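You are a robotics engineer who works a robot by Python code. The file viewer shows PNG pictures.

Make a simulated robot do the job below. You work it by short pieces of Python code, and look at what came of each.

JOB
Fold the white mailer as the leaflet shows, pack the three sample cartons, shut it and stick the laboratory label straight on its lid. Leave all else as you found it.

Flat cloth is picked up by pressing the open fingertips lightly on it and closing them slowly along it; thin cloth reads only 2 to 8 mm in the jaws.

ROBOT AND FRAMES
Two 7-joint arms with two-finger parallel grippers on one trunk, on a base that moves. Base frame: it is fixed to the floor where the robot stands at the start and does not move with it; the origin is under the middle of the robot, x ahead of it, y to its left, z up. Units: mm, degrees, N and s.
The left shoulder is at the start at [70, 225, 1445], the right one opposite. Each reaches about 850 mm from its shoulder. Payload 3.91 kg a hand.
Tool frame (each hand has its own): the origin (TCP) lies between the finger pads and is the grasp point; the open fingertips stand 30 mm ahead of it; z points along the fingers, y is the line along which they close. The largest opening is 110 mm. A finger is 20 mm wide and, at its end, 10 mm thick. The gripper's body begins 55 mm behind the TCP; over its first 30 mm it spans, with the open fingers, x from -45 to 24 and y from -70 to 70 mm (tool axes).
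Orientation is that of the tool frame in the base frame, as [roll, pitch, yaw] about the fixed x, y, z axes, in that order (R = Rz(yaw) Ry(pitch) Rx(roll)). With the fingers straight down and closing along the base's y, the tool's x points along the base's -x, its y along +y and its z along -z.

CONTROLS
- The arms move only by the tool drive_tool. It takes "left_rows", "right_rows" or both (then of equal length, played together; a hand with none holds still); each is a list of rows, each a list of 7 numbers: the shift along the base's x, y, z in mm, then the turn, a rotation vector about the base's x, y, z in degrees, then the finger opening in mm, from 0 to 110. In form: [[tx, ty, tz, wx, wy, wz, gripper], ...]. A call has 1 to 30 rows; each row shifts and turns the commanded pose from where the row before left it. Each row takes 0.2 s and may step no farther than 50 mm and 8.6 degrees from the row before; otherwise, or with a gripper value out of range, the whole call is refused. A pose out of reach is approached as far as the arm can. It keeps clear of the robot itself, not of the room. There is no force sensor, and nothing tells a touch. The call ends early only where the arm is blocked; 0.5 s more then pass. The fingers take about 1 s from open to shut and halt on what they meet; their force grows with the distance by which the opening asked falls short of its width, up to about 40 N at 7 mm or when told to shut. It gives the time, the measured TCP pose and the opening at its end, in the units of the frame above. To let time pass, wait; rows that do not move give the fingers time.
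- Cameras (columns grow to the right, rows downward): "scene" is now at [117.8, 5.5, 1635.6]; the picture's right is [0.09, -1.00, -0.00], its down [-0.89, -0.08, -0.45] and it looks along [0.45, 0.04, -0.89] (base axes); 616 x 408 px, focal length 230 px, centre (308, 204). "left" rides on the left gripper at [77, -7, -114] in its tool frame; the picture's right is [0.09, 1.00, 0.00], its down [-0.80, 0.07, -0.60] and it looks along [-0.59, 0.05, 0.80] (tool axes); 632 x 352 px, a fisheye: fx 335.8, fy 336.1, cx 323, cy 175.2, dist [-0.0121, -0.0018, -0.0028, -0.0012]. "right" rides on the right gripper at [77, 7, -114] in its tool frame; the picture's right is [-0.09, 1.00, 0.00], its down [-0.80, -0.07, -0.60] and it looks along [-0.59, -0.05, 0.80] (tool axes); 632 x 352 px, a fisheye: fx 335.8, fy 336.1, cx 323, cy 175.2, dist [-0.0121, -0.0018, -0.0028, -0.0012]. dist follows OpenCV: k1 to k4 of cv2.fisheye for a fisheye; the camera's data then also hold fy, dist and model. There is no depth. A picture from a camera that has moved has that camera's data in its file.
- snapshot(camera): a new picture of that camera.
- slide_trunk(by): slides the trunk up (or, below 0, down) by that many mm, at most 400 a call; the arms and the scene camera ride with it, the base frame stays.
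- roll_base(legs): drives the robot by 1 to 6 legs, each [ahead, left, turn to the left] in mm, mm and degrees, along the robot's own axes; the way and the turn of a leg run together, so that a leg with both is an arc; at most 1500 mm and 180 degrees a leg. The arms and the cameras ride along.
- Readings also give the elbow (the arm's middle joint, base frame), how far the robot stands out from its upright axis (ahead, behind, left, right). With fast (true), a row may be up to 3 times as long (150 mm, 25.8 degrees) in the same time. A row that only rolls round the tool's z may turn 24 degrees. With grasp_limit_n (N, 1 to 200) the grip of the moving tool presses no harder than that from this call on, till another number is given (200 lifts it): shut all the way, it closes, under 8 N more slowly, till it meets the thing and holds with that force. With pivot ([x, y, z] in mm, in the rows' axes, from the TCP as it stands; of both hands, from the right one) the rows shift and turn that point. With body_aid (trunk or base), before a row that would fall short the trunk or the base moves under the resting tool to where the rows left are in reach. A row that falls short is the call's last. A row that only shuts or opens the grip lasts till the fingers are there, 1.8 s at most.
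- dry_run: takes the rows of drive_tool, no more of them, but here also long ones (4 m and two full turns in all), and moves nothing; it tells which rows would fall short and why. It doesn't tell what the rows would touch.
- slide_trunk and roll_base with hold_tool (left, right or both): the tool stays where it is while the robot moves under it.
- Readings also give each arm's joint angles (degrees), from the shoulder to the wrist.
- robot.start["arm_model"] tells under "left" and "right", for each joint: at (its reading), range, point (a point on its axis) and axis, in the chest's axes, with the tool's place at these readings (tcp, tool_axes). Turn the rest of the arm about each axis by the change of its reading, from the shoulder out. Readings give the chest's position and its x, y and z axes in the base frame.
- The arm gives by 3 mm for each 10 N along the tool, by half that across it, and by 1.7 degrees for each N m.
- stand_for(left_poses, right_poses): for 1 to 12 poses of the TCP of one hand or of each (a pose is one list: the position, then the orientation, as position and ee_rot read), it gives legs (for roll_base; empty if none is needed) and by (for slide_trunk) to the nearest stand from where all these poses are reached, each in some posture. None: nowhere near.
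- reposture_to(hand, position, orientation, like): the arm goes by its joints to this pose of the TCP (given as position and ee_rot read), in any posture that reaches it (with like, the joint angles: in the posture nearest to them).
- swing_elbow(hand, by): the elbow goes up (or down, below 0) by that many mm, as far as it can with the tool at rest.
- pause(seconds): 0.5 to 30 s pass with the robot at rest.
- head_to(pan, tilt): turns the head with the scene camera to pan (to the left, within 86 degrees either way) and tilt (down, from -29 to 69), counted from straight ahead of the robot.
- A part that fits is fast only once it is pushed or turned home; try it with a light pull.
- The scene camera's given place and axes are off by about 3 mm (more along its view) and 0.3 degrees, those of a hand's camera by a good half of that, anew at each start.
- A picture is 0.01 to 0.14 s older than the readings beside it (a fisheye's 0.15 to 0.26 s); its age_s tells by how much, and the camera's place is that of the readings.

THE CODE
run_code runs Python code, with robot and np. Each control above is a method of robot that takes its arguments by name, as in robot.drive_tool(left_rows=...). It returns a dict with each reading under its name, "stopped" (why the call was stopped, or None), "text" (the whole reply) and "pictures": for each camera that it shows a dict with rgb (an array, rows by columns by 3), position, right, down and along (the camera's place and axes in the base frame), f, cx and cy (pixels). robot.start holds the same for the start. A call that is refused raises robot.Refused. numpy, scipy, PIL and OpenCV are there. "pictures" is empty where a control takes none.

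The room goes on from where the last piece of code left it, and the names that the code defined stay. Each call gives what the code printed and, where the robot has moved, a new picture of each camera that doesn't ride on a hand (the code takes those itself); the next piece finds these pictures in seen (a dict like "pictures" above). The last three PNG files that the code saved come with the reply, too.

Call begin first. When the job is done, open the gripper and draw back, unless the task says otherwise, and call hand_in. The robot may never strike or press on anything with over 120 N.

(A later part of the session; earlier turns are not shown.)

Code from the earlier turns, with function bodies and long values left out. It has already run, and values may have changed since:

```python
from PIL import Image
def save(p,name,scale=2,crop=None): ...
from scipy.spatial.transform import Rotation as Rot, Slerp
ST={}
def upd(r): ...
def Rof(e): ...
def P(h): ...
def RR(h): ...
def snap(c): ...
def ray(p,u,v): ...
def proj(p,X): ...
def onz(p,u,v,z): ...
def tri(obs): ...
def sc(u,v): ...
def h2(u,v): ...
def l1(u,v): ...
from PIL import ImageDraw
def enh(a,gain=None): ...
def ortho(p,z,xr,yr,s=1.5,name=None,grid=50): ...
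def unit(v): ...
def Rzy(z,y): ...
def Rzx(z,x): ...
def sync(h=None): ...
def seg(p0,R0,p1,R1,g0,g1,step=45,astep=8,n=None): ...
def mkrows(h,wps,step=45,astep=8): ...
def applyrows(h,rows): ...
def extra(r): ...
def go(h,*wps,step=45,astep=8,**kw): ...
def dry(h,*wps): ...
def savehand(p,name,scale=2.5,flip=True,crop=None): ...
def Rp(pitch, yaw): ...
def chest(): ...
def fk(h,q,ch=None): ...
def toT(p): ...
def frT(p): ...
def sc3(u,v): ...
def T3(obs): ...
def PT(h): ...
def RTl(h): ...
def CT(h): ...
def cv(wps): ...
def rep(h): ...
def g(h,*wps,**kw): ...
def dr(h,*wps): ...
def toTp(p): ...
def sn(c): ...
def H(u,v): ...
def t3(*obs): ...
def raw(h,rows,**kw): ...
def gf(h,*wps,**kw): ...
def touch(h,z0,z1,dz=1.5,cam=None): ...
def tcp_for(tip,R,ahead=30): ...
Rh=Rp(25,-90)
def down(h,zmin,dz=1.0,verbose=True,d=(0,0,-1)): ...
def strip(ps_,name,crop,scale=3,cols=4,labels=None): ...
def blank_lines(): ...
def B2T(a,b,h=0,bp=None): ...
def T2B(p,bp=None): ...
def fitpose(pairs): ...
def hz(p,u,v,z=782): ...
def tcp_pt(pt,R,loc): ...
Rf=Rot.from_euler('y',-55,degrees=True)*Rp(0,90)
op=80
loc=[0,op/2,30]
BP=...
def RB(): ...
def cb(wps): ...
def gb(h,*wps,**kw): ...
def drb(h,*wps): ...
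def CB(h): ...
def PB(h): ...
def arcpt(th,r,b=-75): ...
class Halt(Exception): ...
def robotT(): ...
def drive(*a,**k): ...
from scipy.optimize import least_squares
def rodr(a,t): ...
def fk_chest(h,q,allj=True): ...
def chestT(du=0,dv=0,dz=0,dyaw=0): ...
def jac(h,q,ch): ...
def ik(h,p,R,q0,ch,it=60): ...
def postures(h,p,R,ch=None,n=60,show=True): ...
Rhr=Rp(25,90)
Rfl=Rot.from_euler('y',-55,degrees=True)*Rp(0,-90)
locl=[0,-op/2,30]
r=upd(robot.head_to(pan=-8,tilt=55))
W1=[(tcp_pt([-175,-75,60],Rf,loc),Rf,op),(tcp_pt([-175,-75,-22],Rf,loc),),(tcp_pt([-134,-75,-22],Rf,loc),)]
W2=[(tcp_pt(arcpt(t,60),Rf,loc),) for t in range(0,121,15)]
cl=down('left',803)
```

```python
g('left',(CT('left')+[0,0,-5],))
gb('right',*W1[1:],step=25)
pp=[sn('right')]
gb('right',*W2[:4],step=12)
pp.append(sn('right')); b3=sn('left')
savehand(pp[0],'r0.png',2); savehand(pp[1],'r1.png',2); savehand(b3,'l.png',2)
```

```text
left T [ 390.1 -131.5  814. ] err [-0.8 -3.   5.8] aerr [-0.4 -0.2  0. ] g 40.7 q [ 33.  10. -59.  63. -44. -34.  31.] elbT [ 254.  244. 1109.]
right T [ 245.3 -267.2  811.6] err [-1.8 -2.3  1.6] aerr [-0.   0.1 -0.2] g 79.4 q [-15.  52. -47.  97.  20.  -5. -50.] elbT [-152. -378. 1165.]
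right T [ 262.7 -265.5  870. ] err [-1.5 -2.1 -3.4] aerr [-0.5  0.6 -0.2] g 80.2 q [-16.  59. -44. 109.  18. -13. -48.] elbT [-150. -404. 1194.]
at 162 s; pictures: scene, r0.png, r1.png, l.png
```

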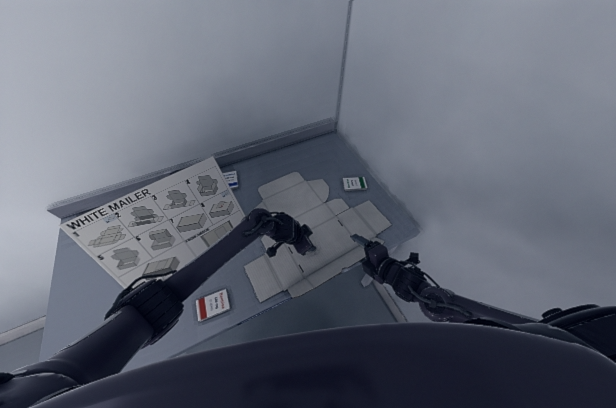

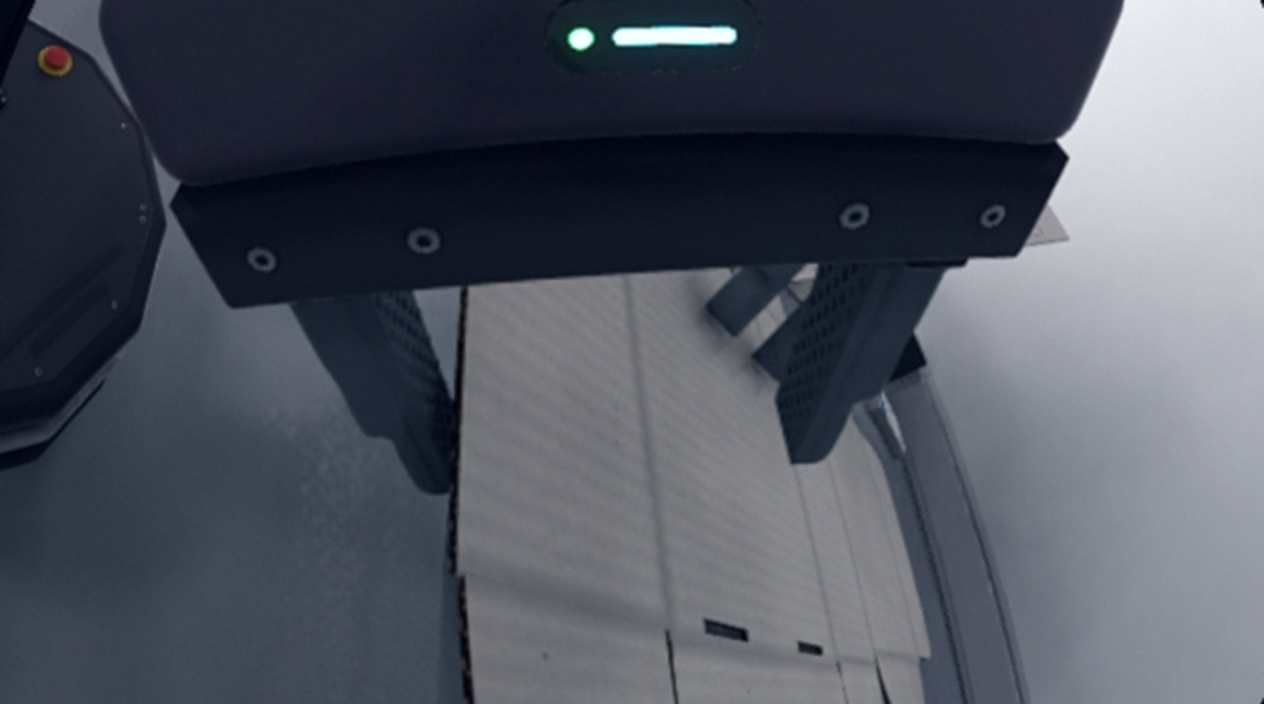

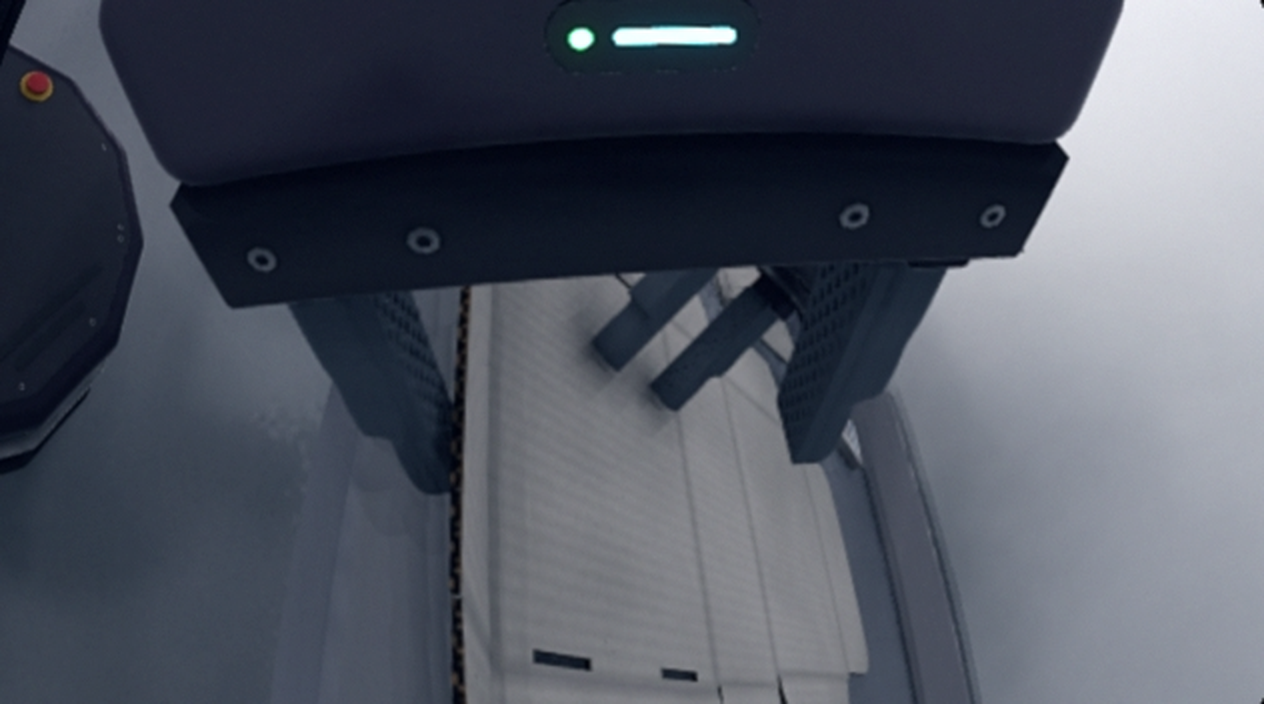

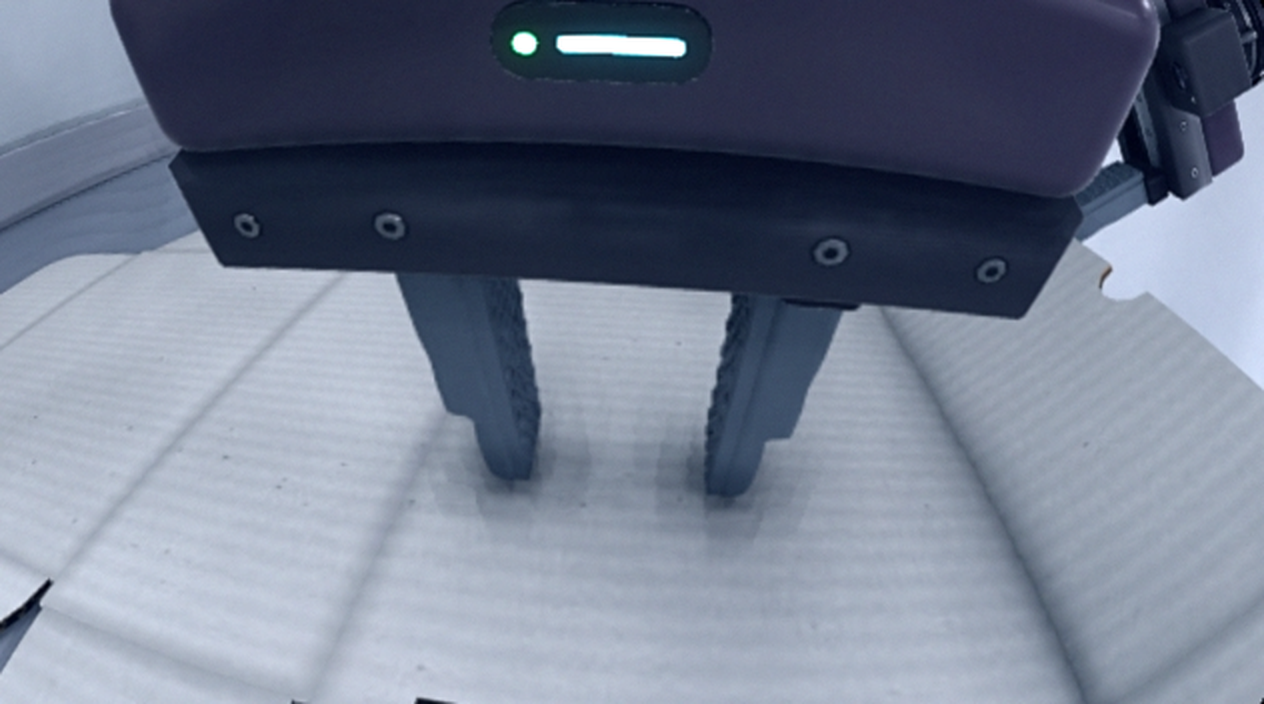

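```python
ANG=dict(F=0,B=0,FL=0,FR=0,BL=0,BR=0,L=0,R=0,L1=0,R1=0,L2=0,R2=0,lid=0,DL=0,DR=0,tuck=0)
def hinge(p,ax,deg):
    R=rodr(unit(ax),np.radians(deg)); M=np.eye(4); M[:3,:3]=R; M[:3,3]=np.array(p,float)-R@np.array(p,float); return M
def panels(A=None):
    A={**ANG,**(A or {})}; Pn={}
    I=np.eye(4); h=-1
    Pn['base']=(I,[(-74.5,-115.5),(-74.5,115.5),(74.5,115.5),(74.5,-115.5)])
    MF=hinge([-74.5,0,h],[0,1,0],A['F']); MB=hinge([74.5,0,h],[0,-1,0],A['B'])
    Pn['F']=(MF,[(-74.5,-113),(-150,-113),(-150,-10),(-140,0),(-150,10),(-150,113),(-74.5,113)])
    Pn['B']=(MB,[(74.5,-113),(151.5,-113),(151.5,113),(74.5,113)])
    ML=MB@hinge([151.5,0,h],[0,-1,0],A['lid']); Pn['lid']=(ML,[(151.5,-105),(300,-105),(300,105),(151.5,105)])
    Pn['tuck']=(ML@hinge([300,0,h],[0,-1,0],A['tuck']),[(300,-102),(358,-102),(372,-88),(372,88),(358,102),(300,102)])
    for s,n in((1,'L'),(-1,'R')):
        for t,m,M in((-1,'F',MF),(1,'B',MB)):
            Pn[m+n]=(M@hinge([0,s*113,h],[s,0,0],A[m+n]),[(t*77,s*113),(t*149,s*113),(t*146,s*158),(t*133,s*183),(t*79,s*183)])
        M0=hinge([0,s*115.5,h],[s,0,0],A[n]); Pn[n]=(M0,[(-76,s*115.5),(-76,s*193.5),(76,s*193.5),(76,s*115.5)])
        M1=M0@hinge([0,s*193.5,h],[s,0,0],A[n+'1']); Pn[n+'1']=(M1,[(-72,s*193.5),(-72,s*199.7),(72,s*199.7),(72,s*193.5)])
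        M2=M1@hinge([0,s*199.7,h],[s,0,0],A[n+'2']); Pn[n+'2']=(M2,[(-72,s*199.7),(-70.5,s*275),(70.5,s*275),(72,s*199.7)])
        Pn['D'+n]=(ML@hinge([0,s*105,h],[s,0,0],A['D'+n]),[(154,s*105),(158,s*120),(180,s*148),(215,s*173),(262,s*173),(275,s*160),(296,s*105)])
        for a in(39.3,-39.3): Pn['s%s%d'%(n,a)]=(I,[(a-15,s*107),(a+15,s*107),(a+15,s*111.6),(a-15,s*111.6)])
    return Pn
def ppt(name,a,b,A=None):
    M=panels(A)[name][0]; return (M@np.array([a,b,0,1]))[:3]
def overlay(p,name,A=None,scale=2.5,flip=True,crop=None,only=None,bp=None):
    im=Image.fromarray(enh(p['rgb'])); Wd,Ht=im.size
    im=im.resize((int(Wd*scale),int(Ht*scale)),Image.LANCZOS); d=ImageDraw.Draw(im)
    for k,(M,poly) in panels(A).items():
        if only and k not in only: continue
        for i in range(len(poly)):
            a=np.array(poly[i]);b=np.array(poly[(i+1)%len(poly)])
            X=np.array([B2T(*(M@np.r_[a+(b-a)*t,0,1])[:3],bp=bp) for t in np.linspace(0,1,8)])
            if ((X-p['position'])@p['along']).min()<5: continue
            uv=(proj(p,X)+0.5)*scale
            d.line([tuple(x) for x in uv],fill=(255,60,60) if k!='base' else (0,255,0),width=1)
    if flip: im=im.rotate(180)
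    if crop: im=im.crop(crop)
    im.save(name)
def fitang(p,uv,name,ab,key=None,A=None,rng_=(-30,200),hand=True):
    key=key or name; uv=np.array(H(*uv) if hand else uv); best=[]
    for t in np.arange(rng_[0],rng_[1],0.5):
        best.append((np.linalg.norm(proj(p,B2T(*ppt(name,*ab,{**(A or {}),key:t})))-uv),t))
    e,t=min(best); print(key,'angle',t,'px err',round(e,1)); return t
gb('right',*W2[4:7],step=12)
b3=sn('left'); overlay(b3,'l.png',dict(F=90))
gb('right',*W2[1:6][::-1],step=25)
b4=sn('left'); overlay(b4,'l2.png',dict(F=60)); a4=sn('right'); overlay(a4,'r.png',dict(F=60))
```

```text
right T [ 304.  -260.3  890.2] err [-2.4 -0.9 -0.8] aerr [-0.   0.5 -0.2] g 79.7 q [-10.  57. -43. 109.  12. -18. -46.] elbT [-136. -402. 1183.]
right T [ 248.1 -266.2  848.6] err [-0.6 -1.4  2.1] aerr [0.1 0.1 0. ] g 79.6 q [-18.  57. -45. 105.  20.  -9. -49.] elbT [-156. -394. 1187.]
at 165 s; pictures: scene, l.png, l2.png, r.png
```

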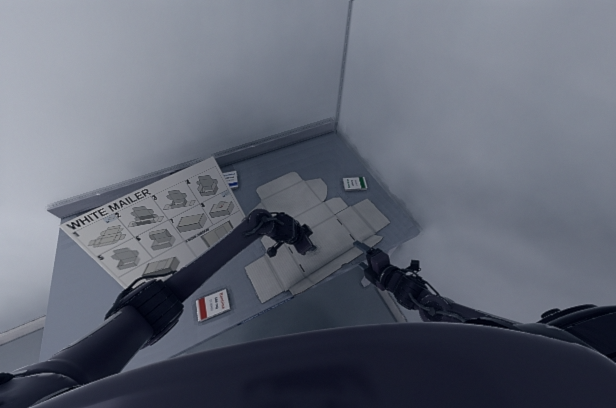

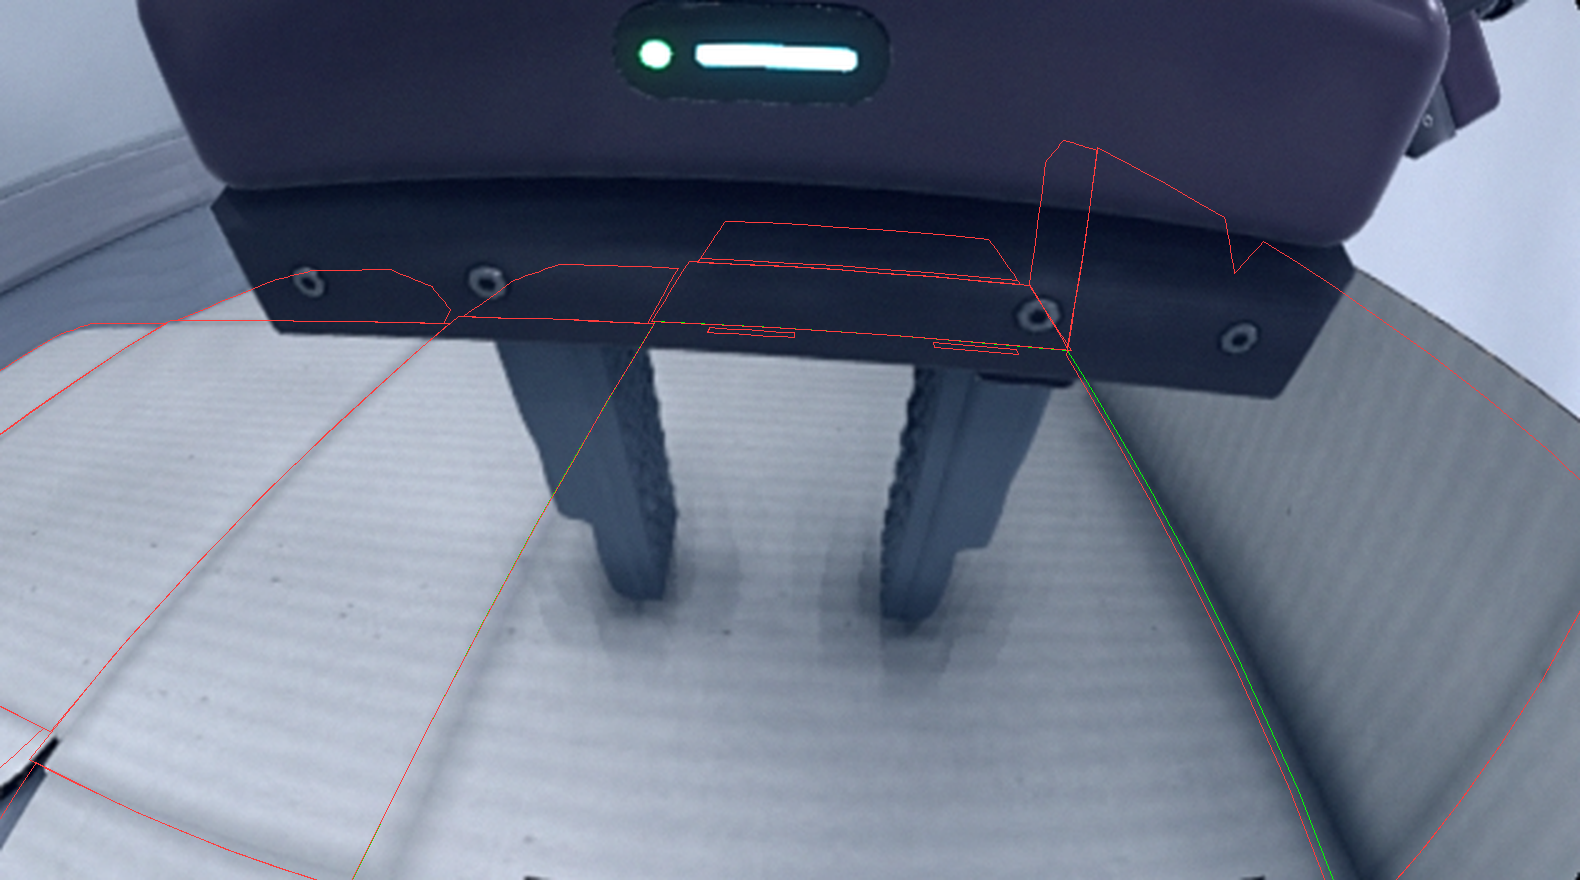

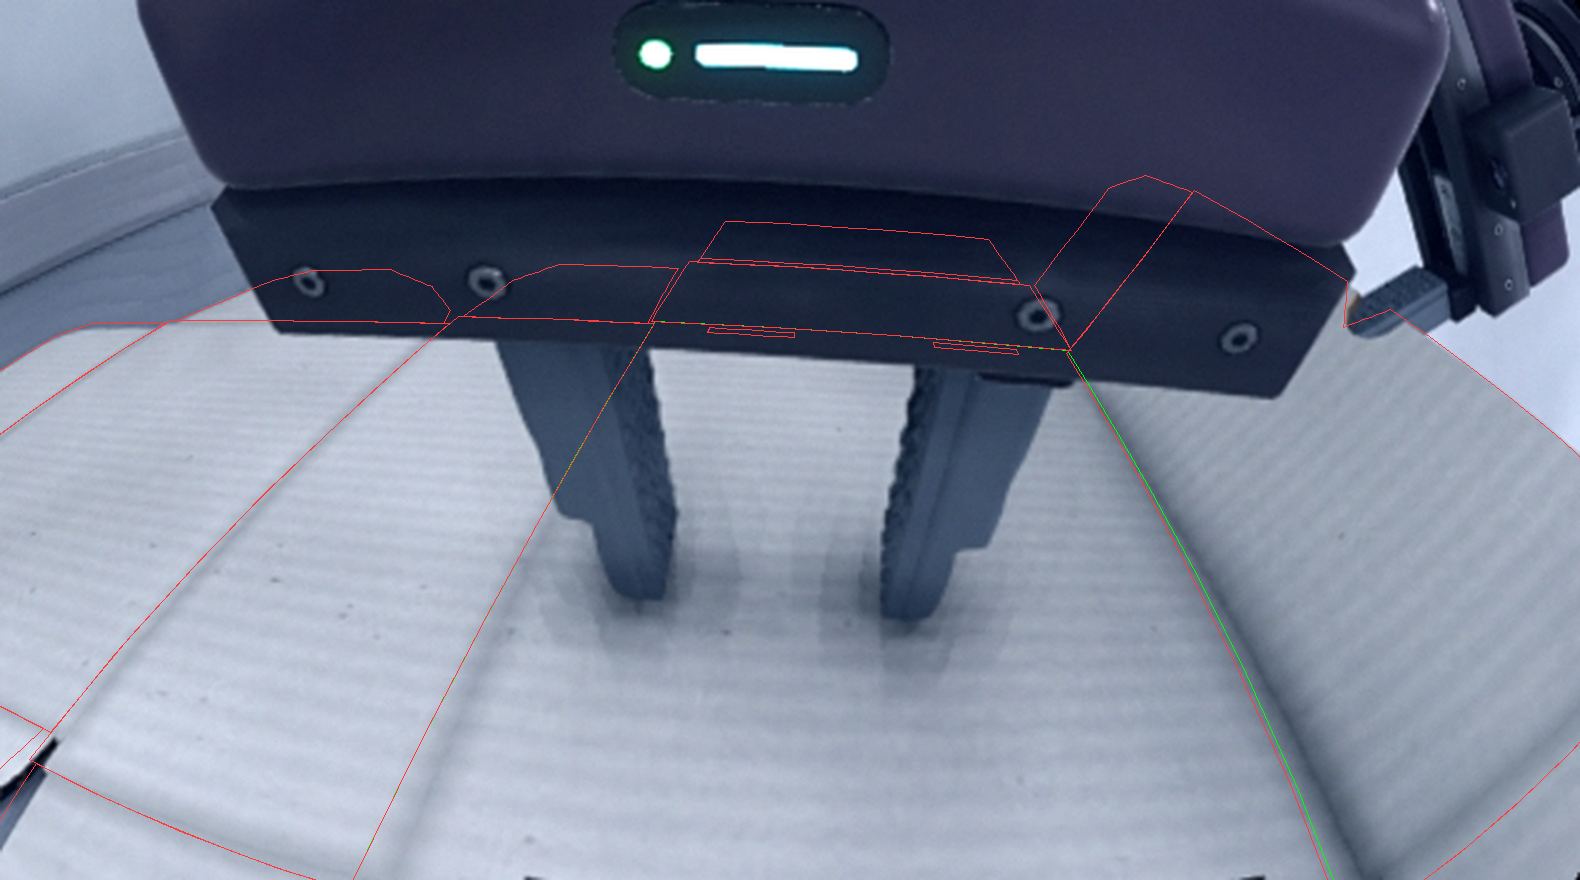

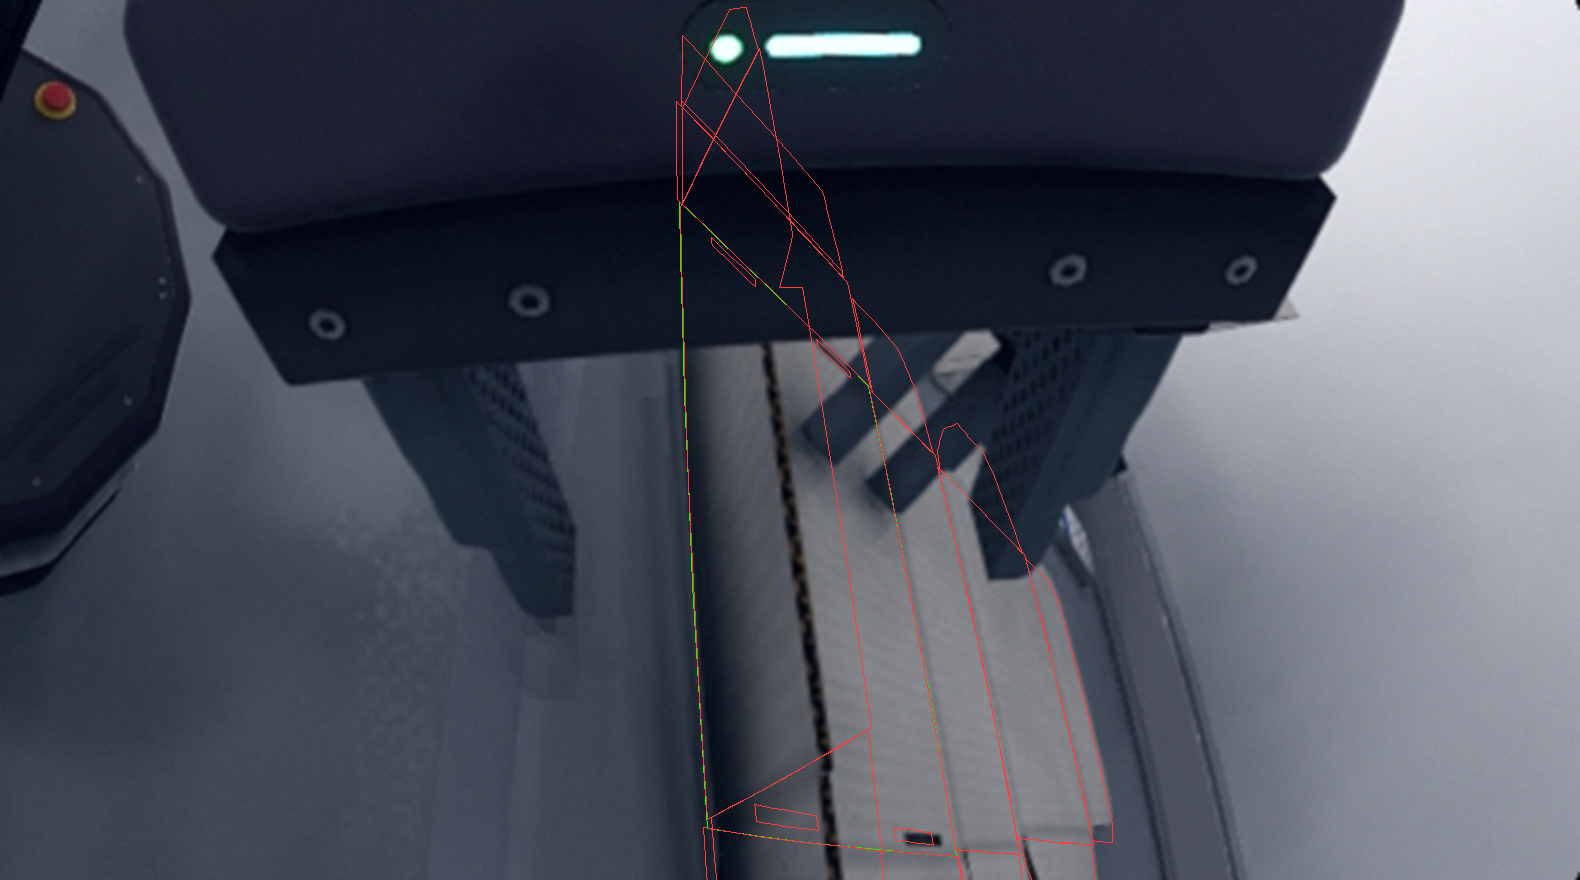

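```python
fitang(a4,(826,770),'F',(-150,-113))
gb('left',(tcp_for([20,35,15],Rh),Rh,30),(tcp_for([42,35,15],Rh),),(tcp_for([42,35,-1.5],Rh),),step=10)
def foldF(th,th0=45):
    gb('right',*[(tcp_pt(arcpt(t,60),Rf,loc),) for t in list(np.arange(th0,th,10))+[th]],step=12)
    a=sn('right')
    gb('right',*[(tcp_pt(arcpt(t,60),Rf,loc),) for t in list(np.arange(th,th0,-10))+[th0]],step=15,quiet=True)
    return a,sn('right')
a4,a5=foldF(125)
overlay(a4,'r0.png',dict(F=125),only=['F','base','FR']); overlay(a5,'r1.png',dict(F=90),only=['F','base','FR'])
```

```text
F angle 53.5 px err 17.5
left T [ 412.8 -128.   815.1] err [ 0.  -1.5  7.4] aerr [-0.2 -0.2  0.2] g 30.2 q [ 35.   9. -58.  58. -45. -32.  29.] elbT [ 263.  236. 1117.]
right T [ 338.5 -254.7  881.2] err [-2.2  1.6  1.1] aerr [0.2 0.3 0. ] g 79.6 q [ -5.  51. -43. 104.   7. -18. -47.] elbT [-113. -387. 1156.]
at 172 s; pictures: scene, r0.png, r1.png
```

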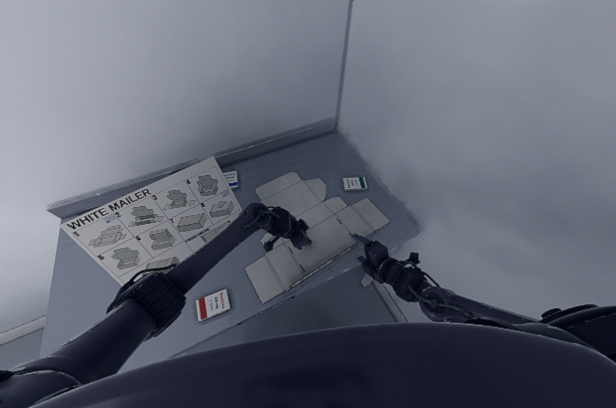

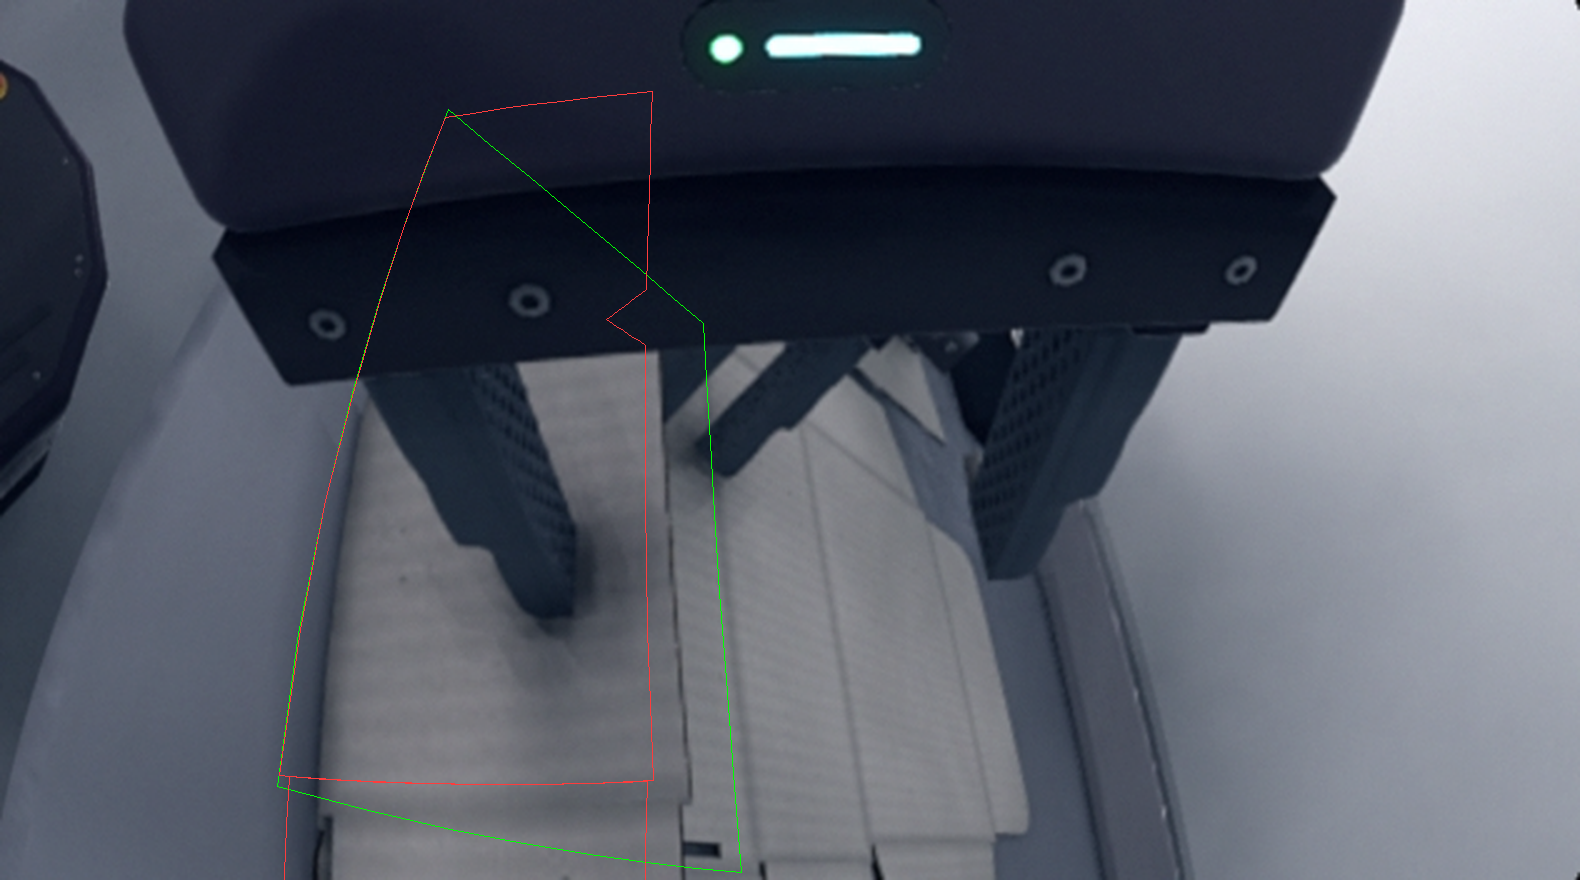

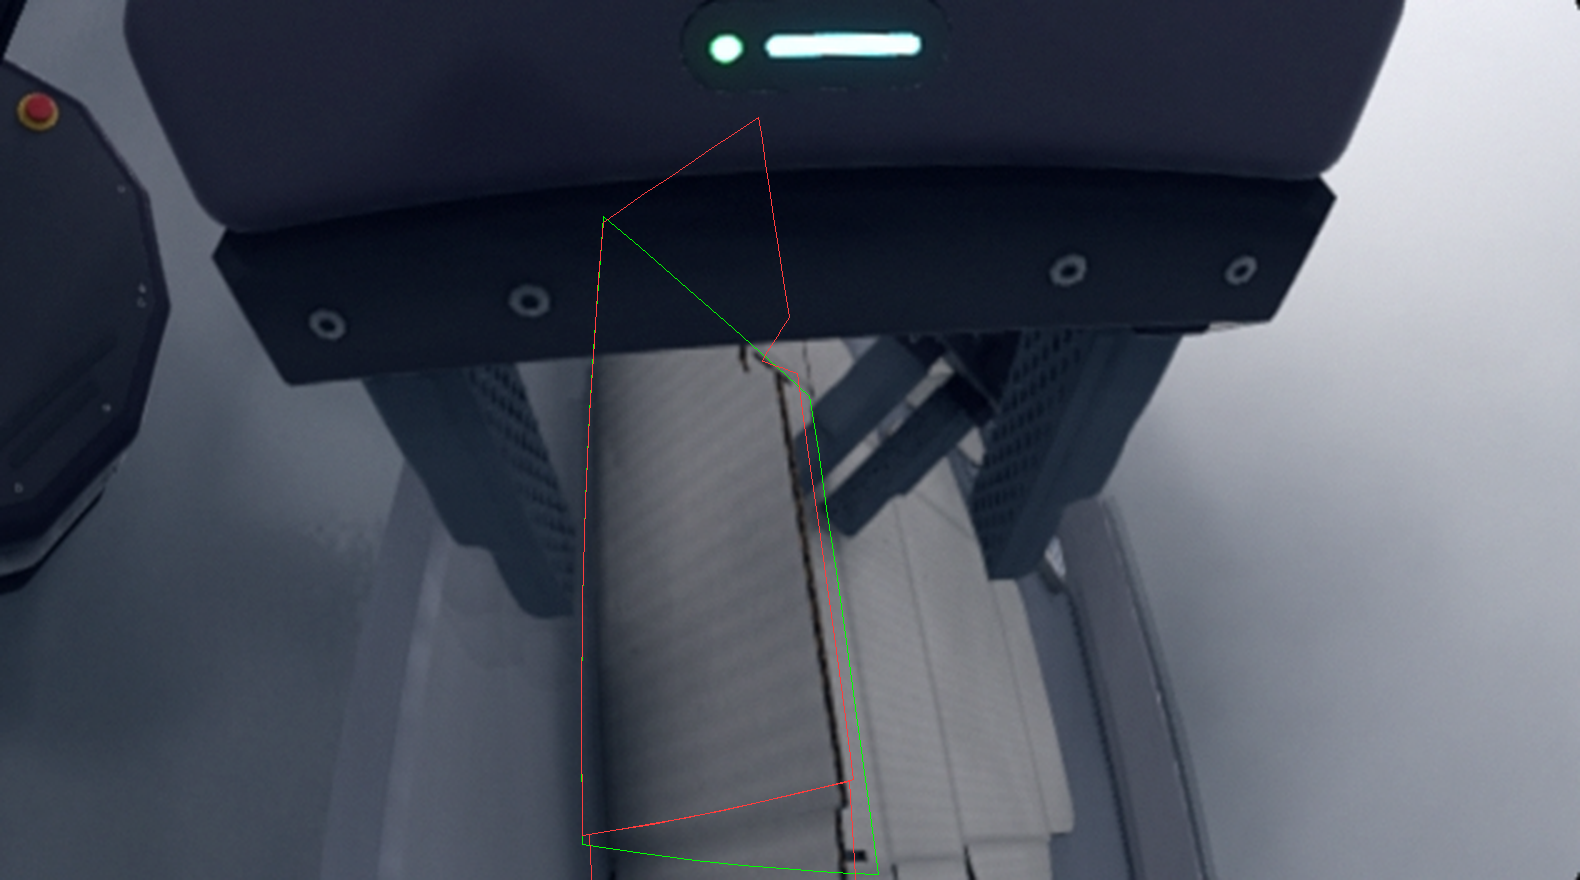

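```python
def fit(obs,free=('u','v','yaw'),A0=None,apply=True):
    "obs: (pic,(px,py),panel,(a,b)) or (pic,(px,py),panel,(a,b),(a2,b2)) for a line; px in the 2.5x flipped hand picture"
    global BP
    A0={**ANG,**(A0 or {})}; idx={'u':0,'v':1,'yaw':2}
    x0=[BP[idx[k]] if k in idx else A0[k] for k in free]
    def un(x):
        bp=list(BP);A=dict(A0)
        for k,v in zip(free,x):
            if k in idx: bp[idx[k]]=float(v)
            else: A[k]=float(v)
        return bp,A
    rays=[ray(o[0],*(H(*o[1]) if o[0].get('model')=='fisheye' else o[1])) for o in obs]
    def res(x):
        bp,A=un(x); Pn=panels(A); out=[]
        for o,(c,d) in zip(obs,rays):
            M=Pn[o[2]][0]; X=B2T(*(M@np.r_[o[3],0,1])[:3],bp=bp)
            if len(o)>4:
                X2=B2T(*(M@np.r_[o[4],0,1])[:3],bp=bp); n=unit(np.cross(d,X2-X)); out+=[(X-c)@n,0,0]
            else: out+=list(np.cross(d,X-c))
        return out
    s=least_squares(res,x0); bp,A=un(s.x)
    print(dict(zip(free,s.x.round(1).tolist())),'res mm',np.linalg.norm(np.array(s.fun).reshape(-1,3),axis=1))
    if apply: BP=bp; ANG.update(A)
    return bp,A
ANG['F']=80
gb('right',(tcp_pt([-135,-75,60],Rf,loc),),([-110,-100,170],Rp(20,45),110),([-50,-120,150],Rp(8,15)))
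a6=sn('right'); overlay(a6,'r.png')
```

```text
right T [ 337.8 -302.7  931.1] err [ 1.2 -0.8 -0.9] aerr [ 0.1 -0.1 -0. ] g 109.5 q [ 42.  49. -54.  93. -78. -29.  82.] elbT [  33. -420. 1208.]
at 175 s; pictures: scene, r.png
```

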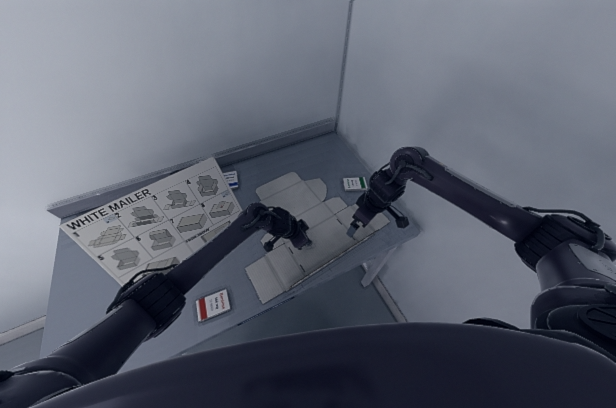

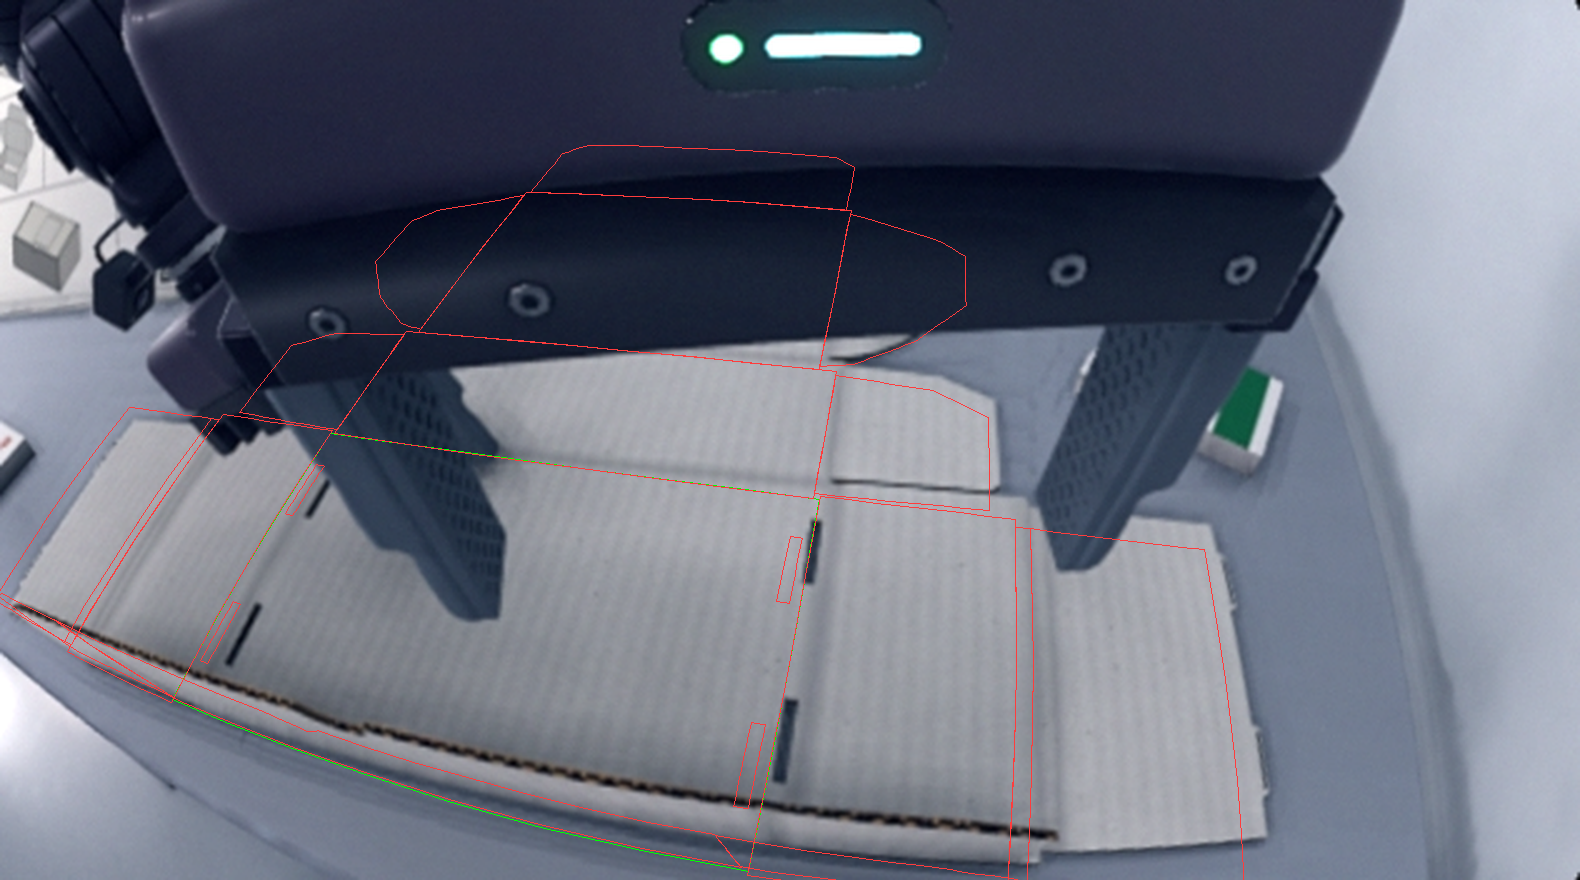

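```python
SL=[(54.3,109.3),(24.3,109.3),(-24.3,109.3),(-54.3,109.3)]; SR=[(a,-b) for a,b in SL]
fit([(a6,(816,520),'base',SR[0]),(a6,(808,584),'base',SR[1]),(a6,(791,700),'base',SR[2]),(a6,(779,782),'base',SR[3]),
     (a6,(308,517),'base',SL[1]),(a6,(259,604),'base',SL[2]),(a6,(229,665),'base',SL[3]),(a6,(1211,524),'R2',(70.5,-275)),(a6,(1266,838),'R2',(-70.5,-275))])
fit([(a6,(600,777),'F',(-150,-113),(-150,113)),(a6,(230,683),'F',(-150,-113),(-150,113)),(a6,(450,744),'F',(-150,-113),(-150,113))],free=('F',))
overlay(a6,'r.png')
```

```text
{'u': 382.5, 'v': -186.3, 'yaw': 7.3} res mm [0.9 1.  0.7 0.8 2.2 1.5 1.8 1.7 2.6]
{'F': 79.4} res mm [0.1 0.1 0.2]
at 175 s; pictures: r.png
```

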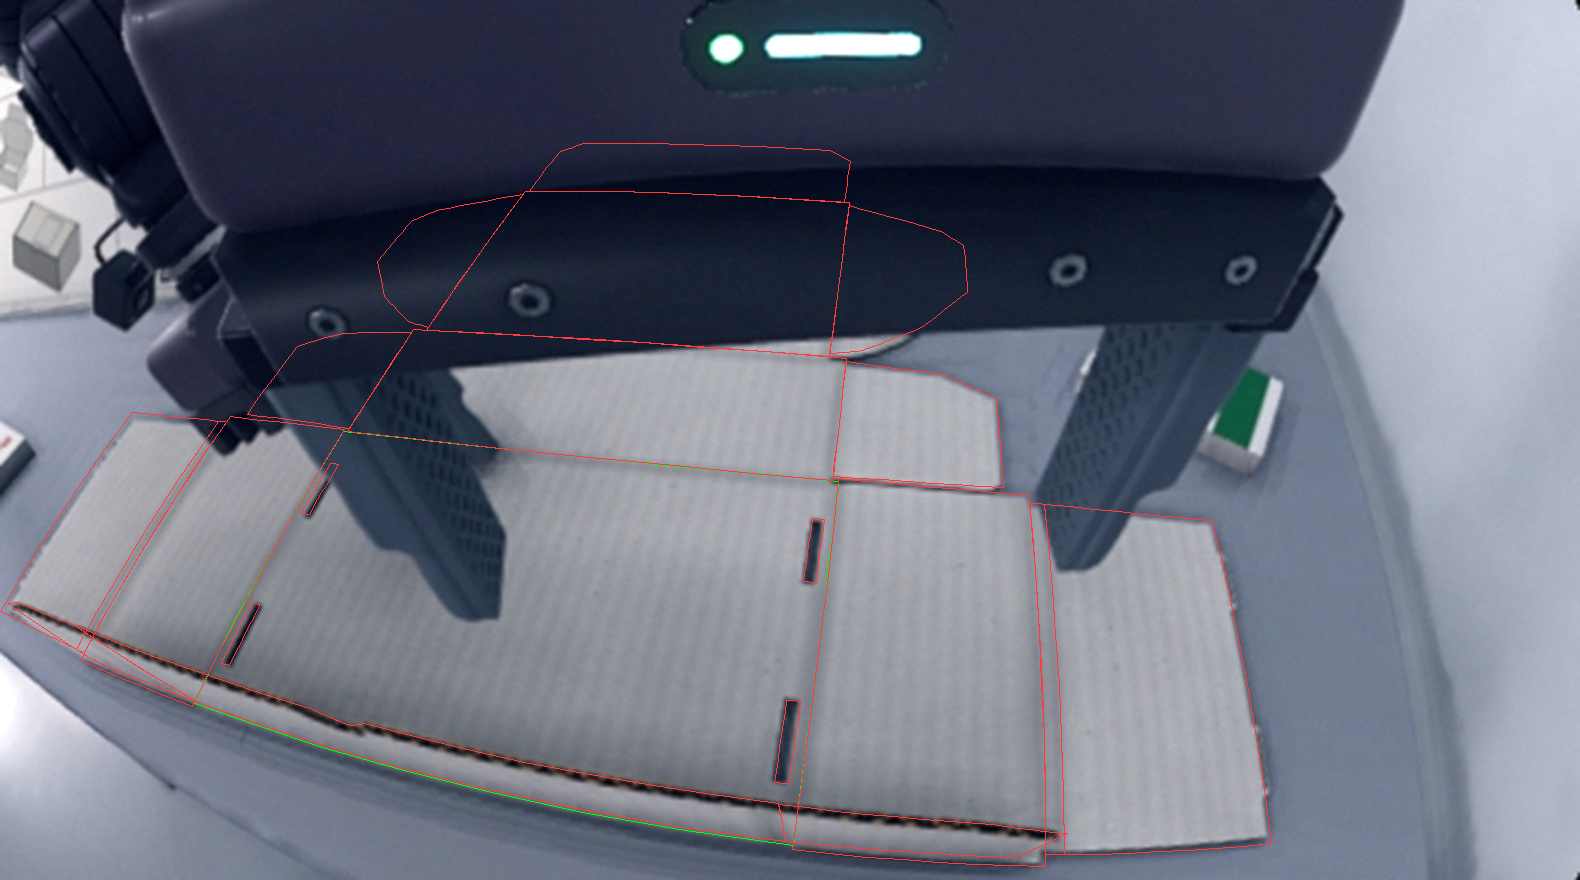

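```python
gb('left',(CB('left')+[0,0,60],),([0,170,170],Rp(25,-70),110))
def Ry(d): return Rot.from_euler('y',d,degrees=True)
def Rx(d): return Rot.from_euler('x',d,degrees=True)
def Rz(d): return Rot.from_euler('z',d,degrees=True)
def wallF(th,r,b=-15,dh=0):
    t=np.radians(th); return (np.array([-74.5-r*np.cos(t),b,-1+r*np.sin(t)+dh]),Ry(th-90)*Rp(0,90))
drb('right',wallF(80,135),wallF(80,50),wallF(100,50),wallF(125,50))
gb('right',wallF(80,135)+(50,))
gb('right',wallF(80,50),step=25)
a6=sn('right'); overlay(a6,'r.png'); b6=sn('left'); overlay(b6,'l.png')
```

```text
left T [364.  -21.5 951.4] err [ 3.2 -3.8 -0.6] aerr [-0.1  0.2  0.2] g 110.2 q [ 20.  29. -42. 109. -70. -53.  74.] elbT [ 223.  356. 1108.]
right hand would fall short: row 9 (row 9: the arm can't take that pose from this posture; short by 5.0 mm and 5.0 degrees; another posture of the arm reaches the last pose; with body_aid the robot looks for a place from which the rows are in reach)
right T [ 285.5 -212.4  912.8] err [-1.8  1.3 -1.1] aerr [0.2 0.2 0.3] g 49.8 q [ 45.  50. -72. 108. -70. -36.  21.] elbT [  32. -424. 1212.]
right T [ 302.2 -212.4  829.6] err [ 0.3 -0.6 -0.6] aerr [0.1 0.1 0.2] g 49.8 q [ 41.  44. -78.  94. -54. -36.   7.] elbT [  45. -405. 1186.]
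at 180 s; pictures: scene, r.png, l.png
```

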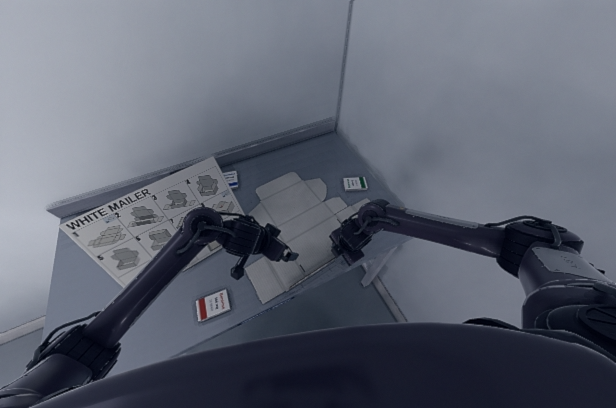

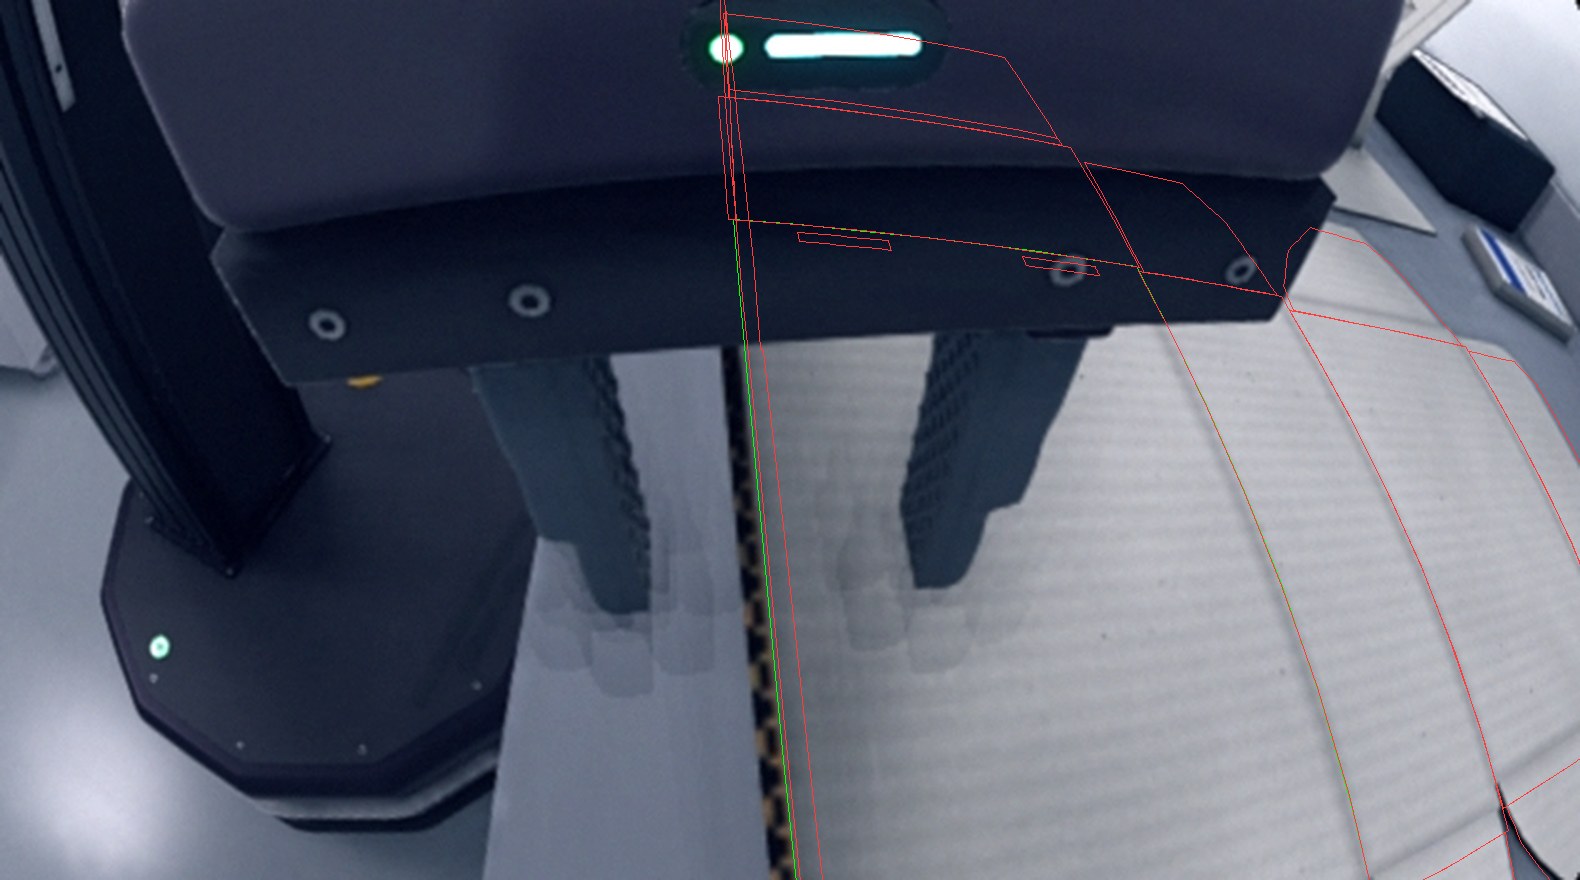

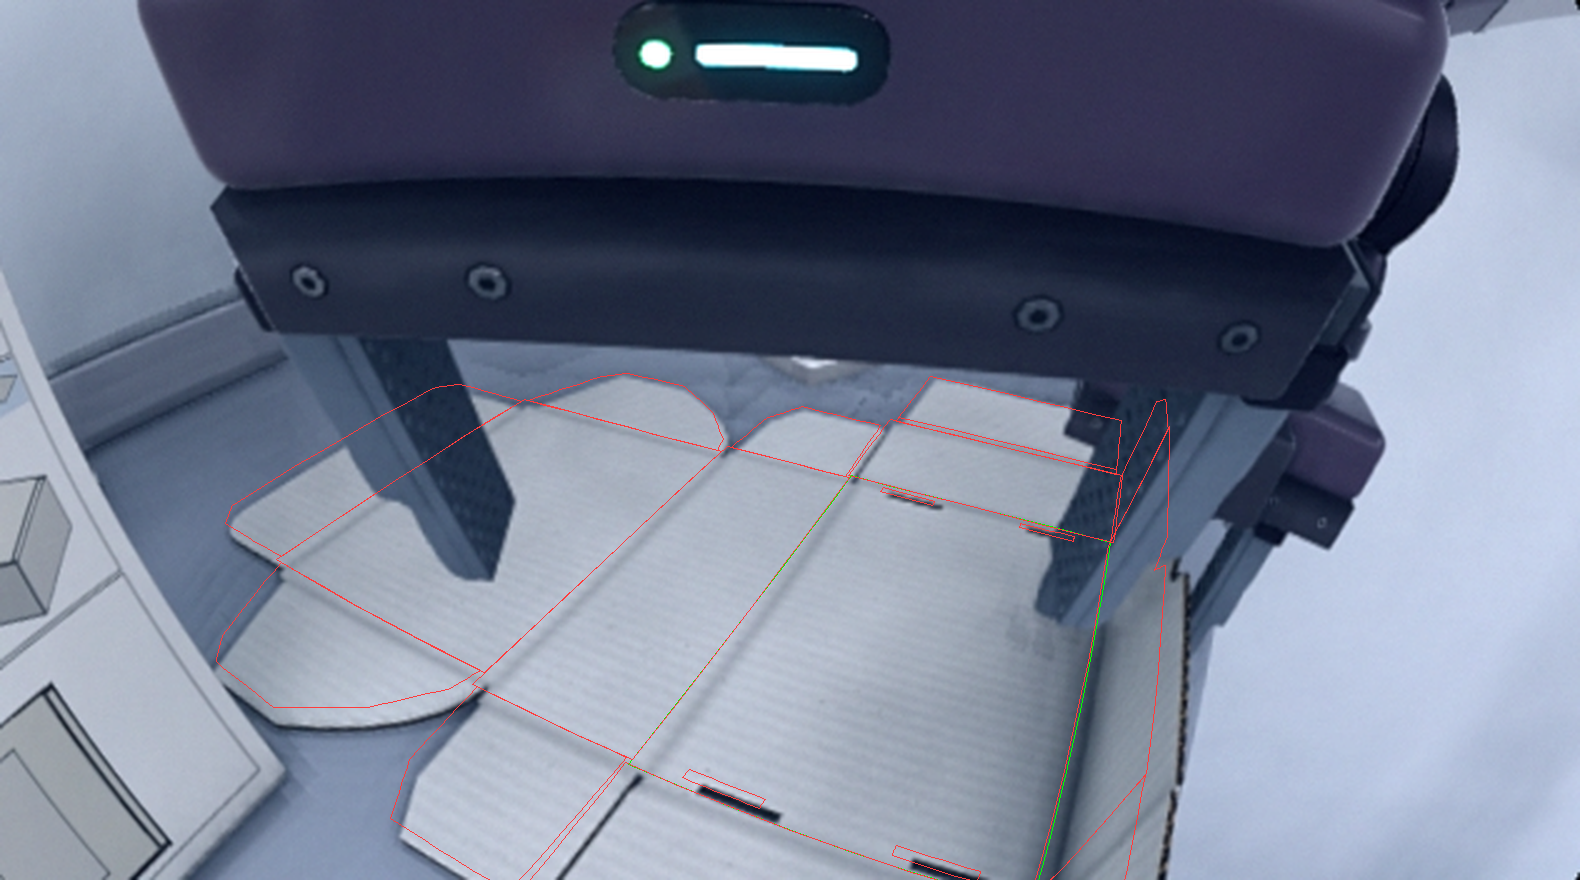

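```python
fit([(b6,(700,791),'base',SL[0]),(b6,(779,819),'base',SL[1]),(b6,(912,864),'base',SL[2]),(b6,(888,494),'base',SR[0]),(b6,(941,507),'base',SR[1]),(b6,(1027,528),'base',SR[2]),(b6,(934,378),'R2',(70.5,-275)),(b6,(487,688),'lid',(151.5,105))])
fit([(b6,(1187,660),'F',(-150,-113),(-150,113)),(b6,(1180,780),'F',(-150,-113),(-150,113))],free=('F',),apply=False)
fit([(a6,(740,460),'F',(-150,-113),(-150,113)),(a6,(775,820),'F',(-150,-113),(-150,113))],free=('F',),apply=False)
gb('right',wallF(79,50),quiet=True)
gb('right',(None,None,0))
drb('right',*[wallF(t,50) for t in (90,100,110,118,125)])
```

```text
{'u': 375.8, 'v': -183.8, 'yaw': 8.1} res mm [0.9 0.5 0.2 0.5 0.7 1.2 1.2 1.5]
{'F': 77.5} res mm [0.1 0.1]
{'F': 80.3} res mm [0.1 0.1]
right T [ 294.8 -209.9  830.2] err [0.2 0.5 0.1] aerr [ 0.2  0.2 -0.1] g 2.5 q [ 40.  45. -78.  96. -52. -37.   6.] elbT [  35. -407. 1188.]
every row is in reach
at 182 s; pictures: scene
```

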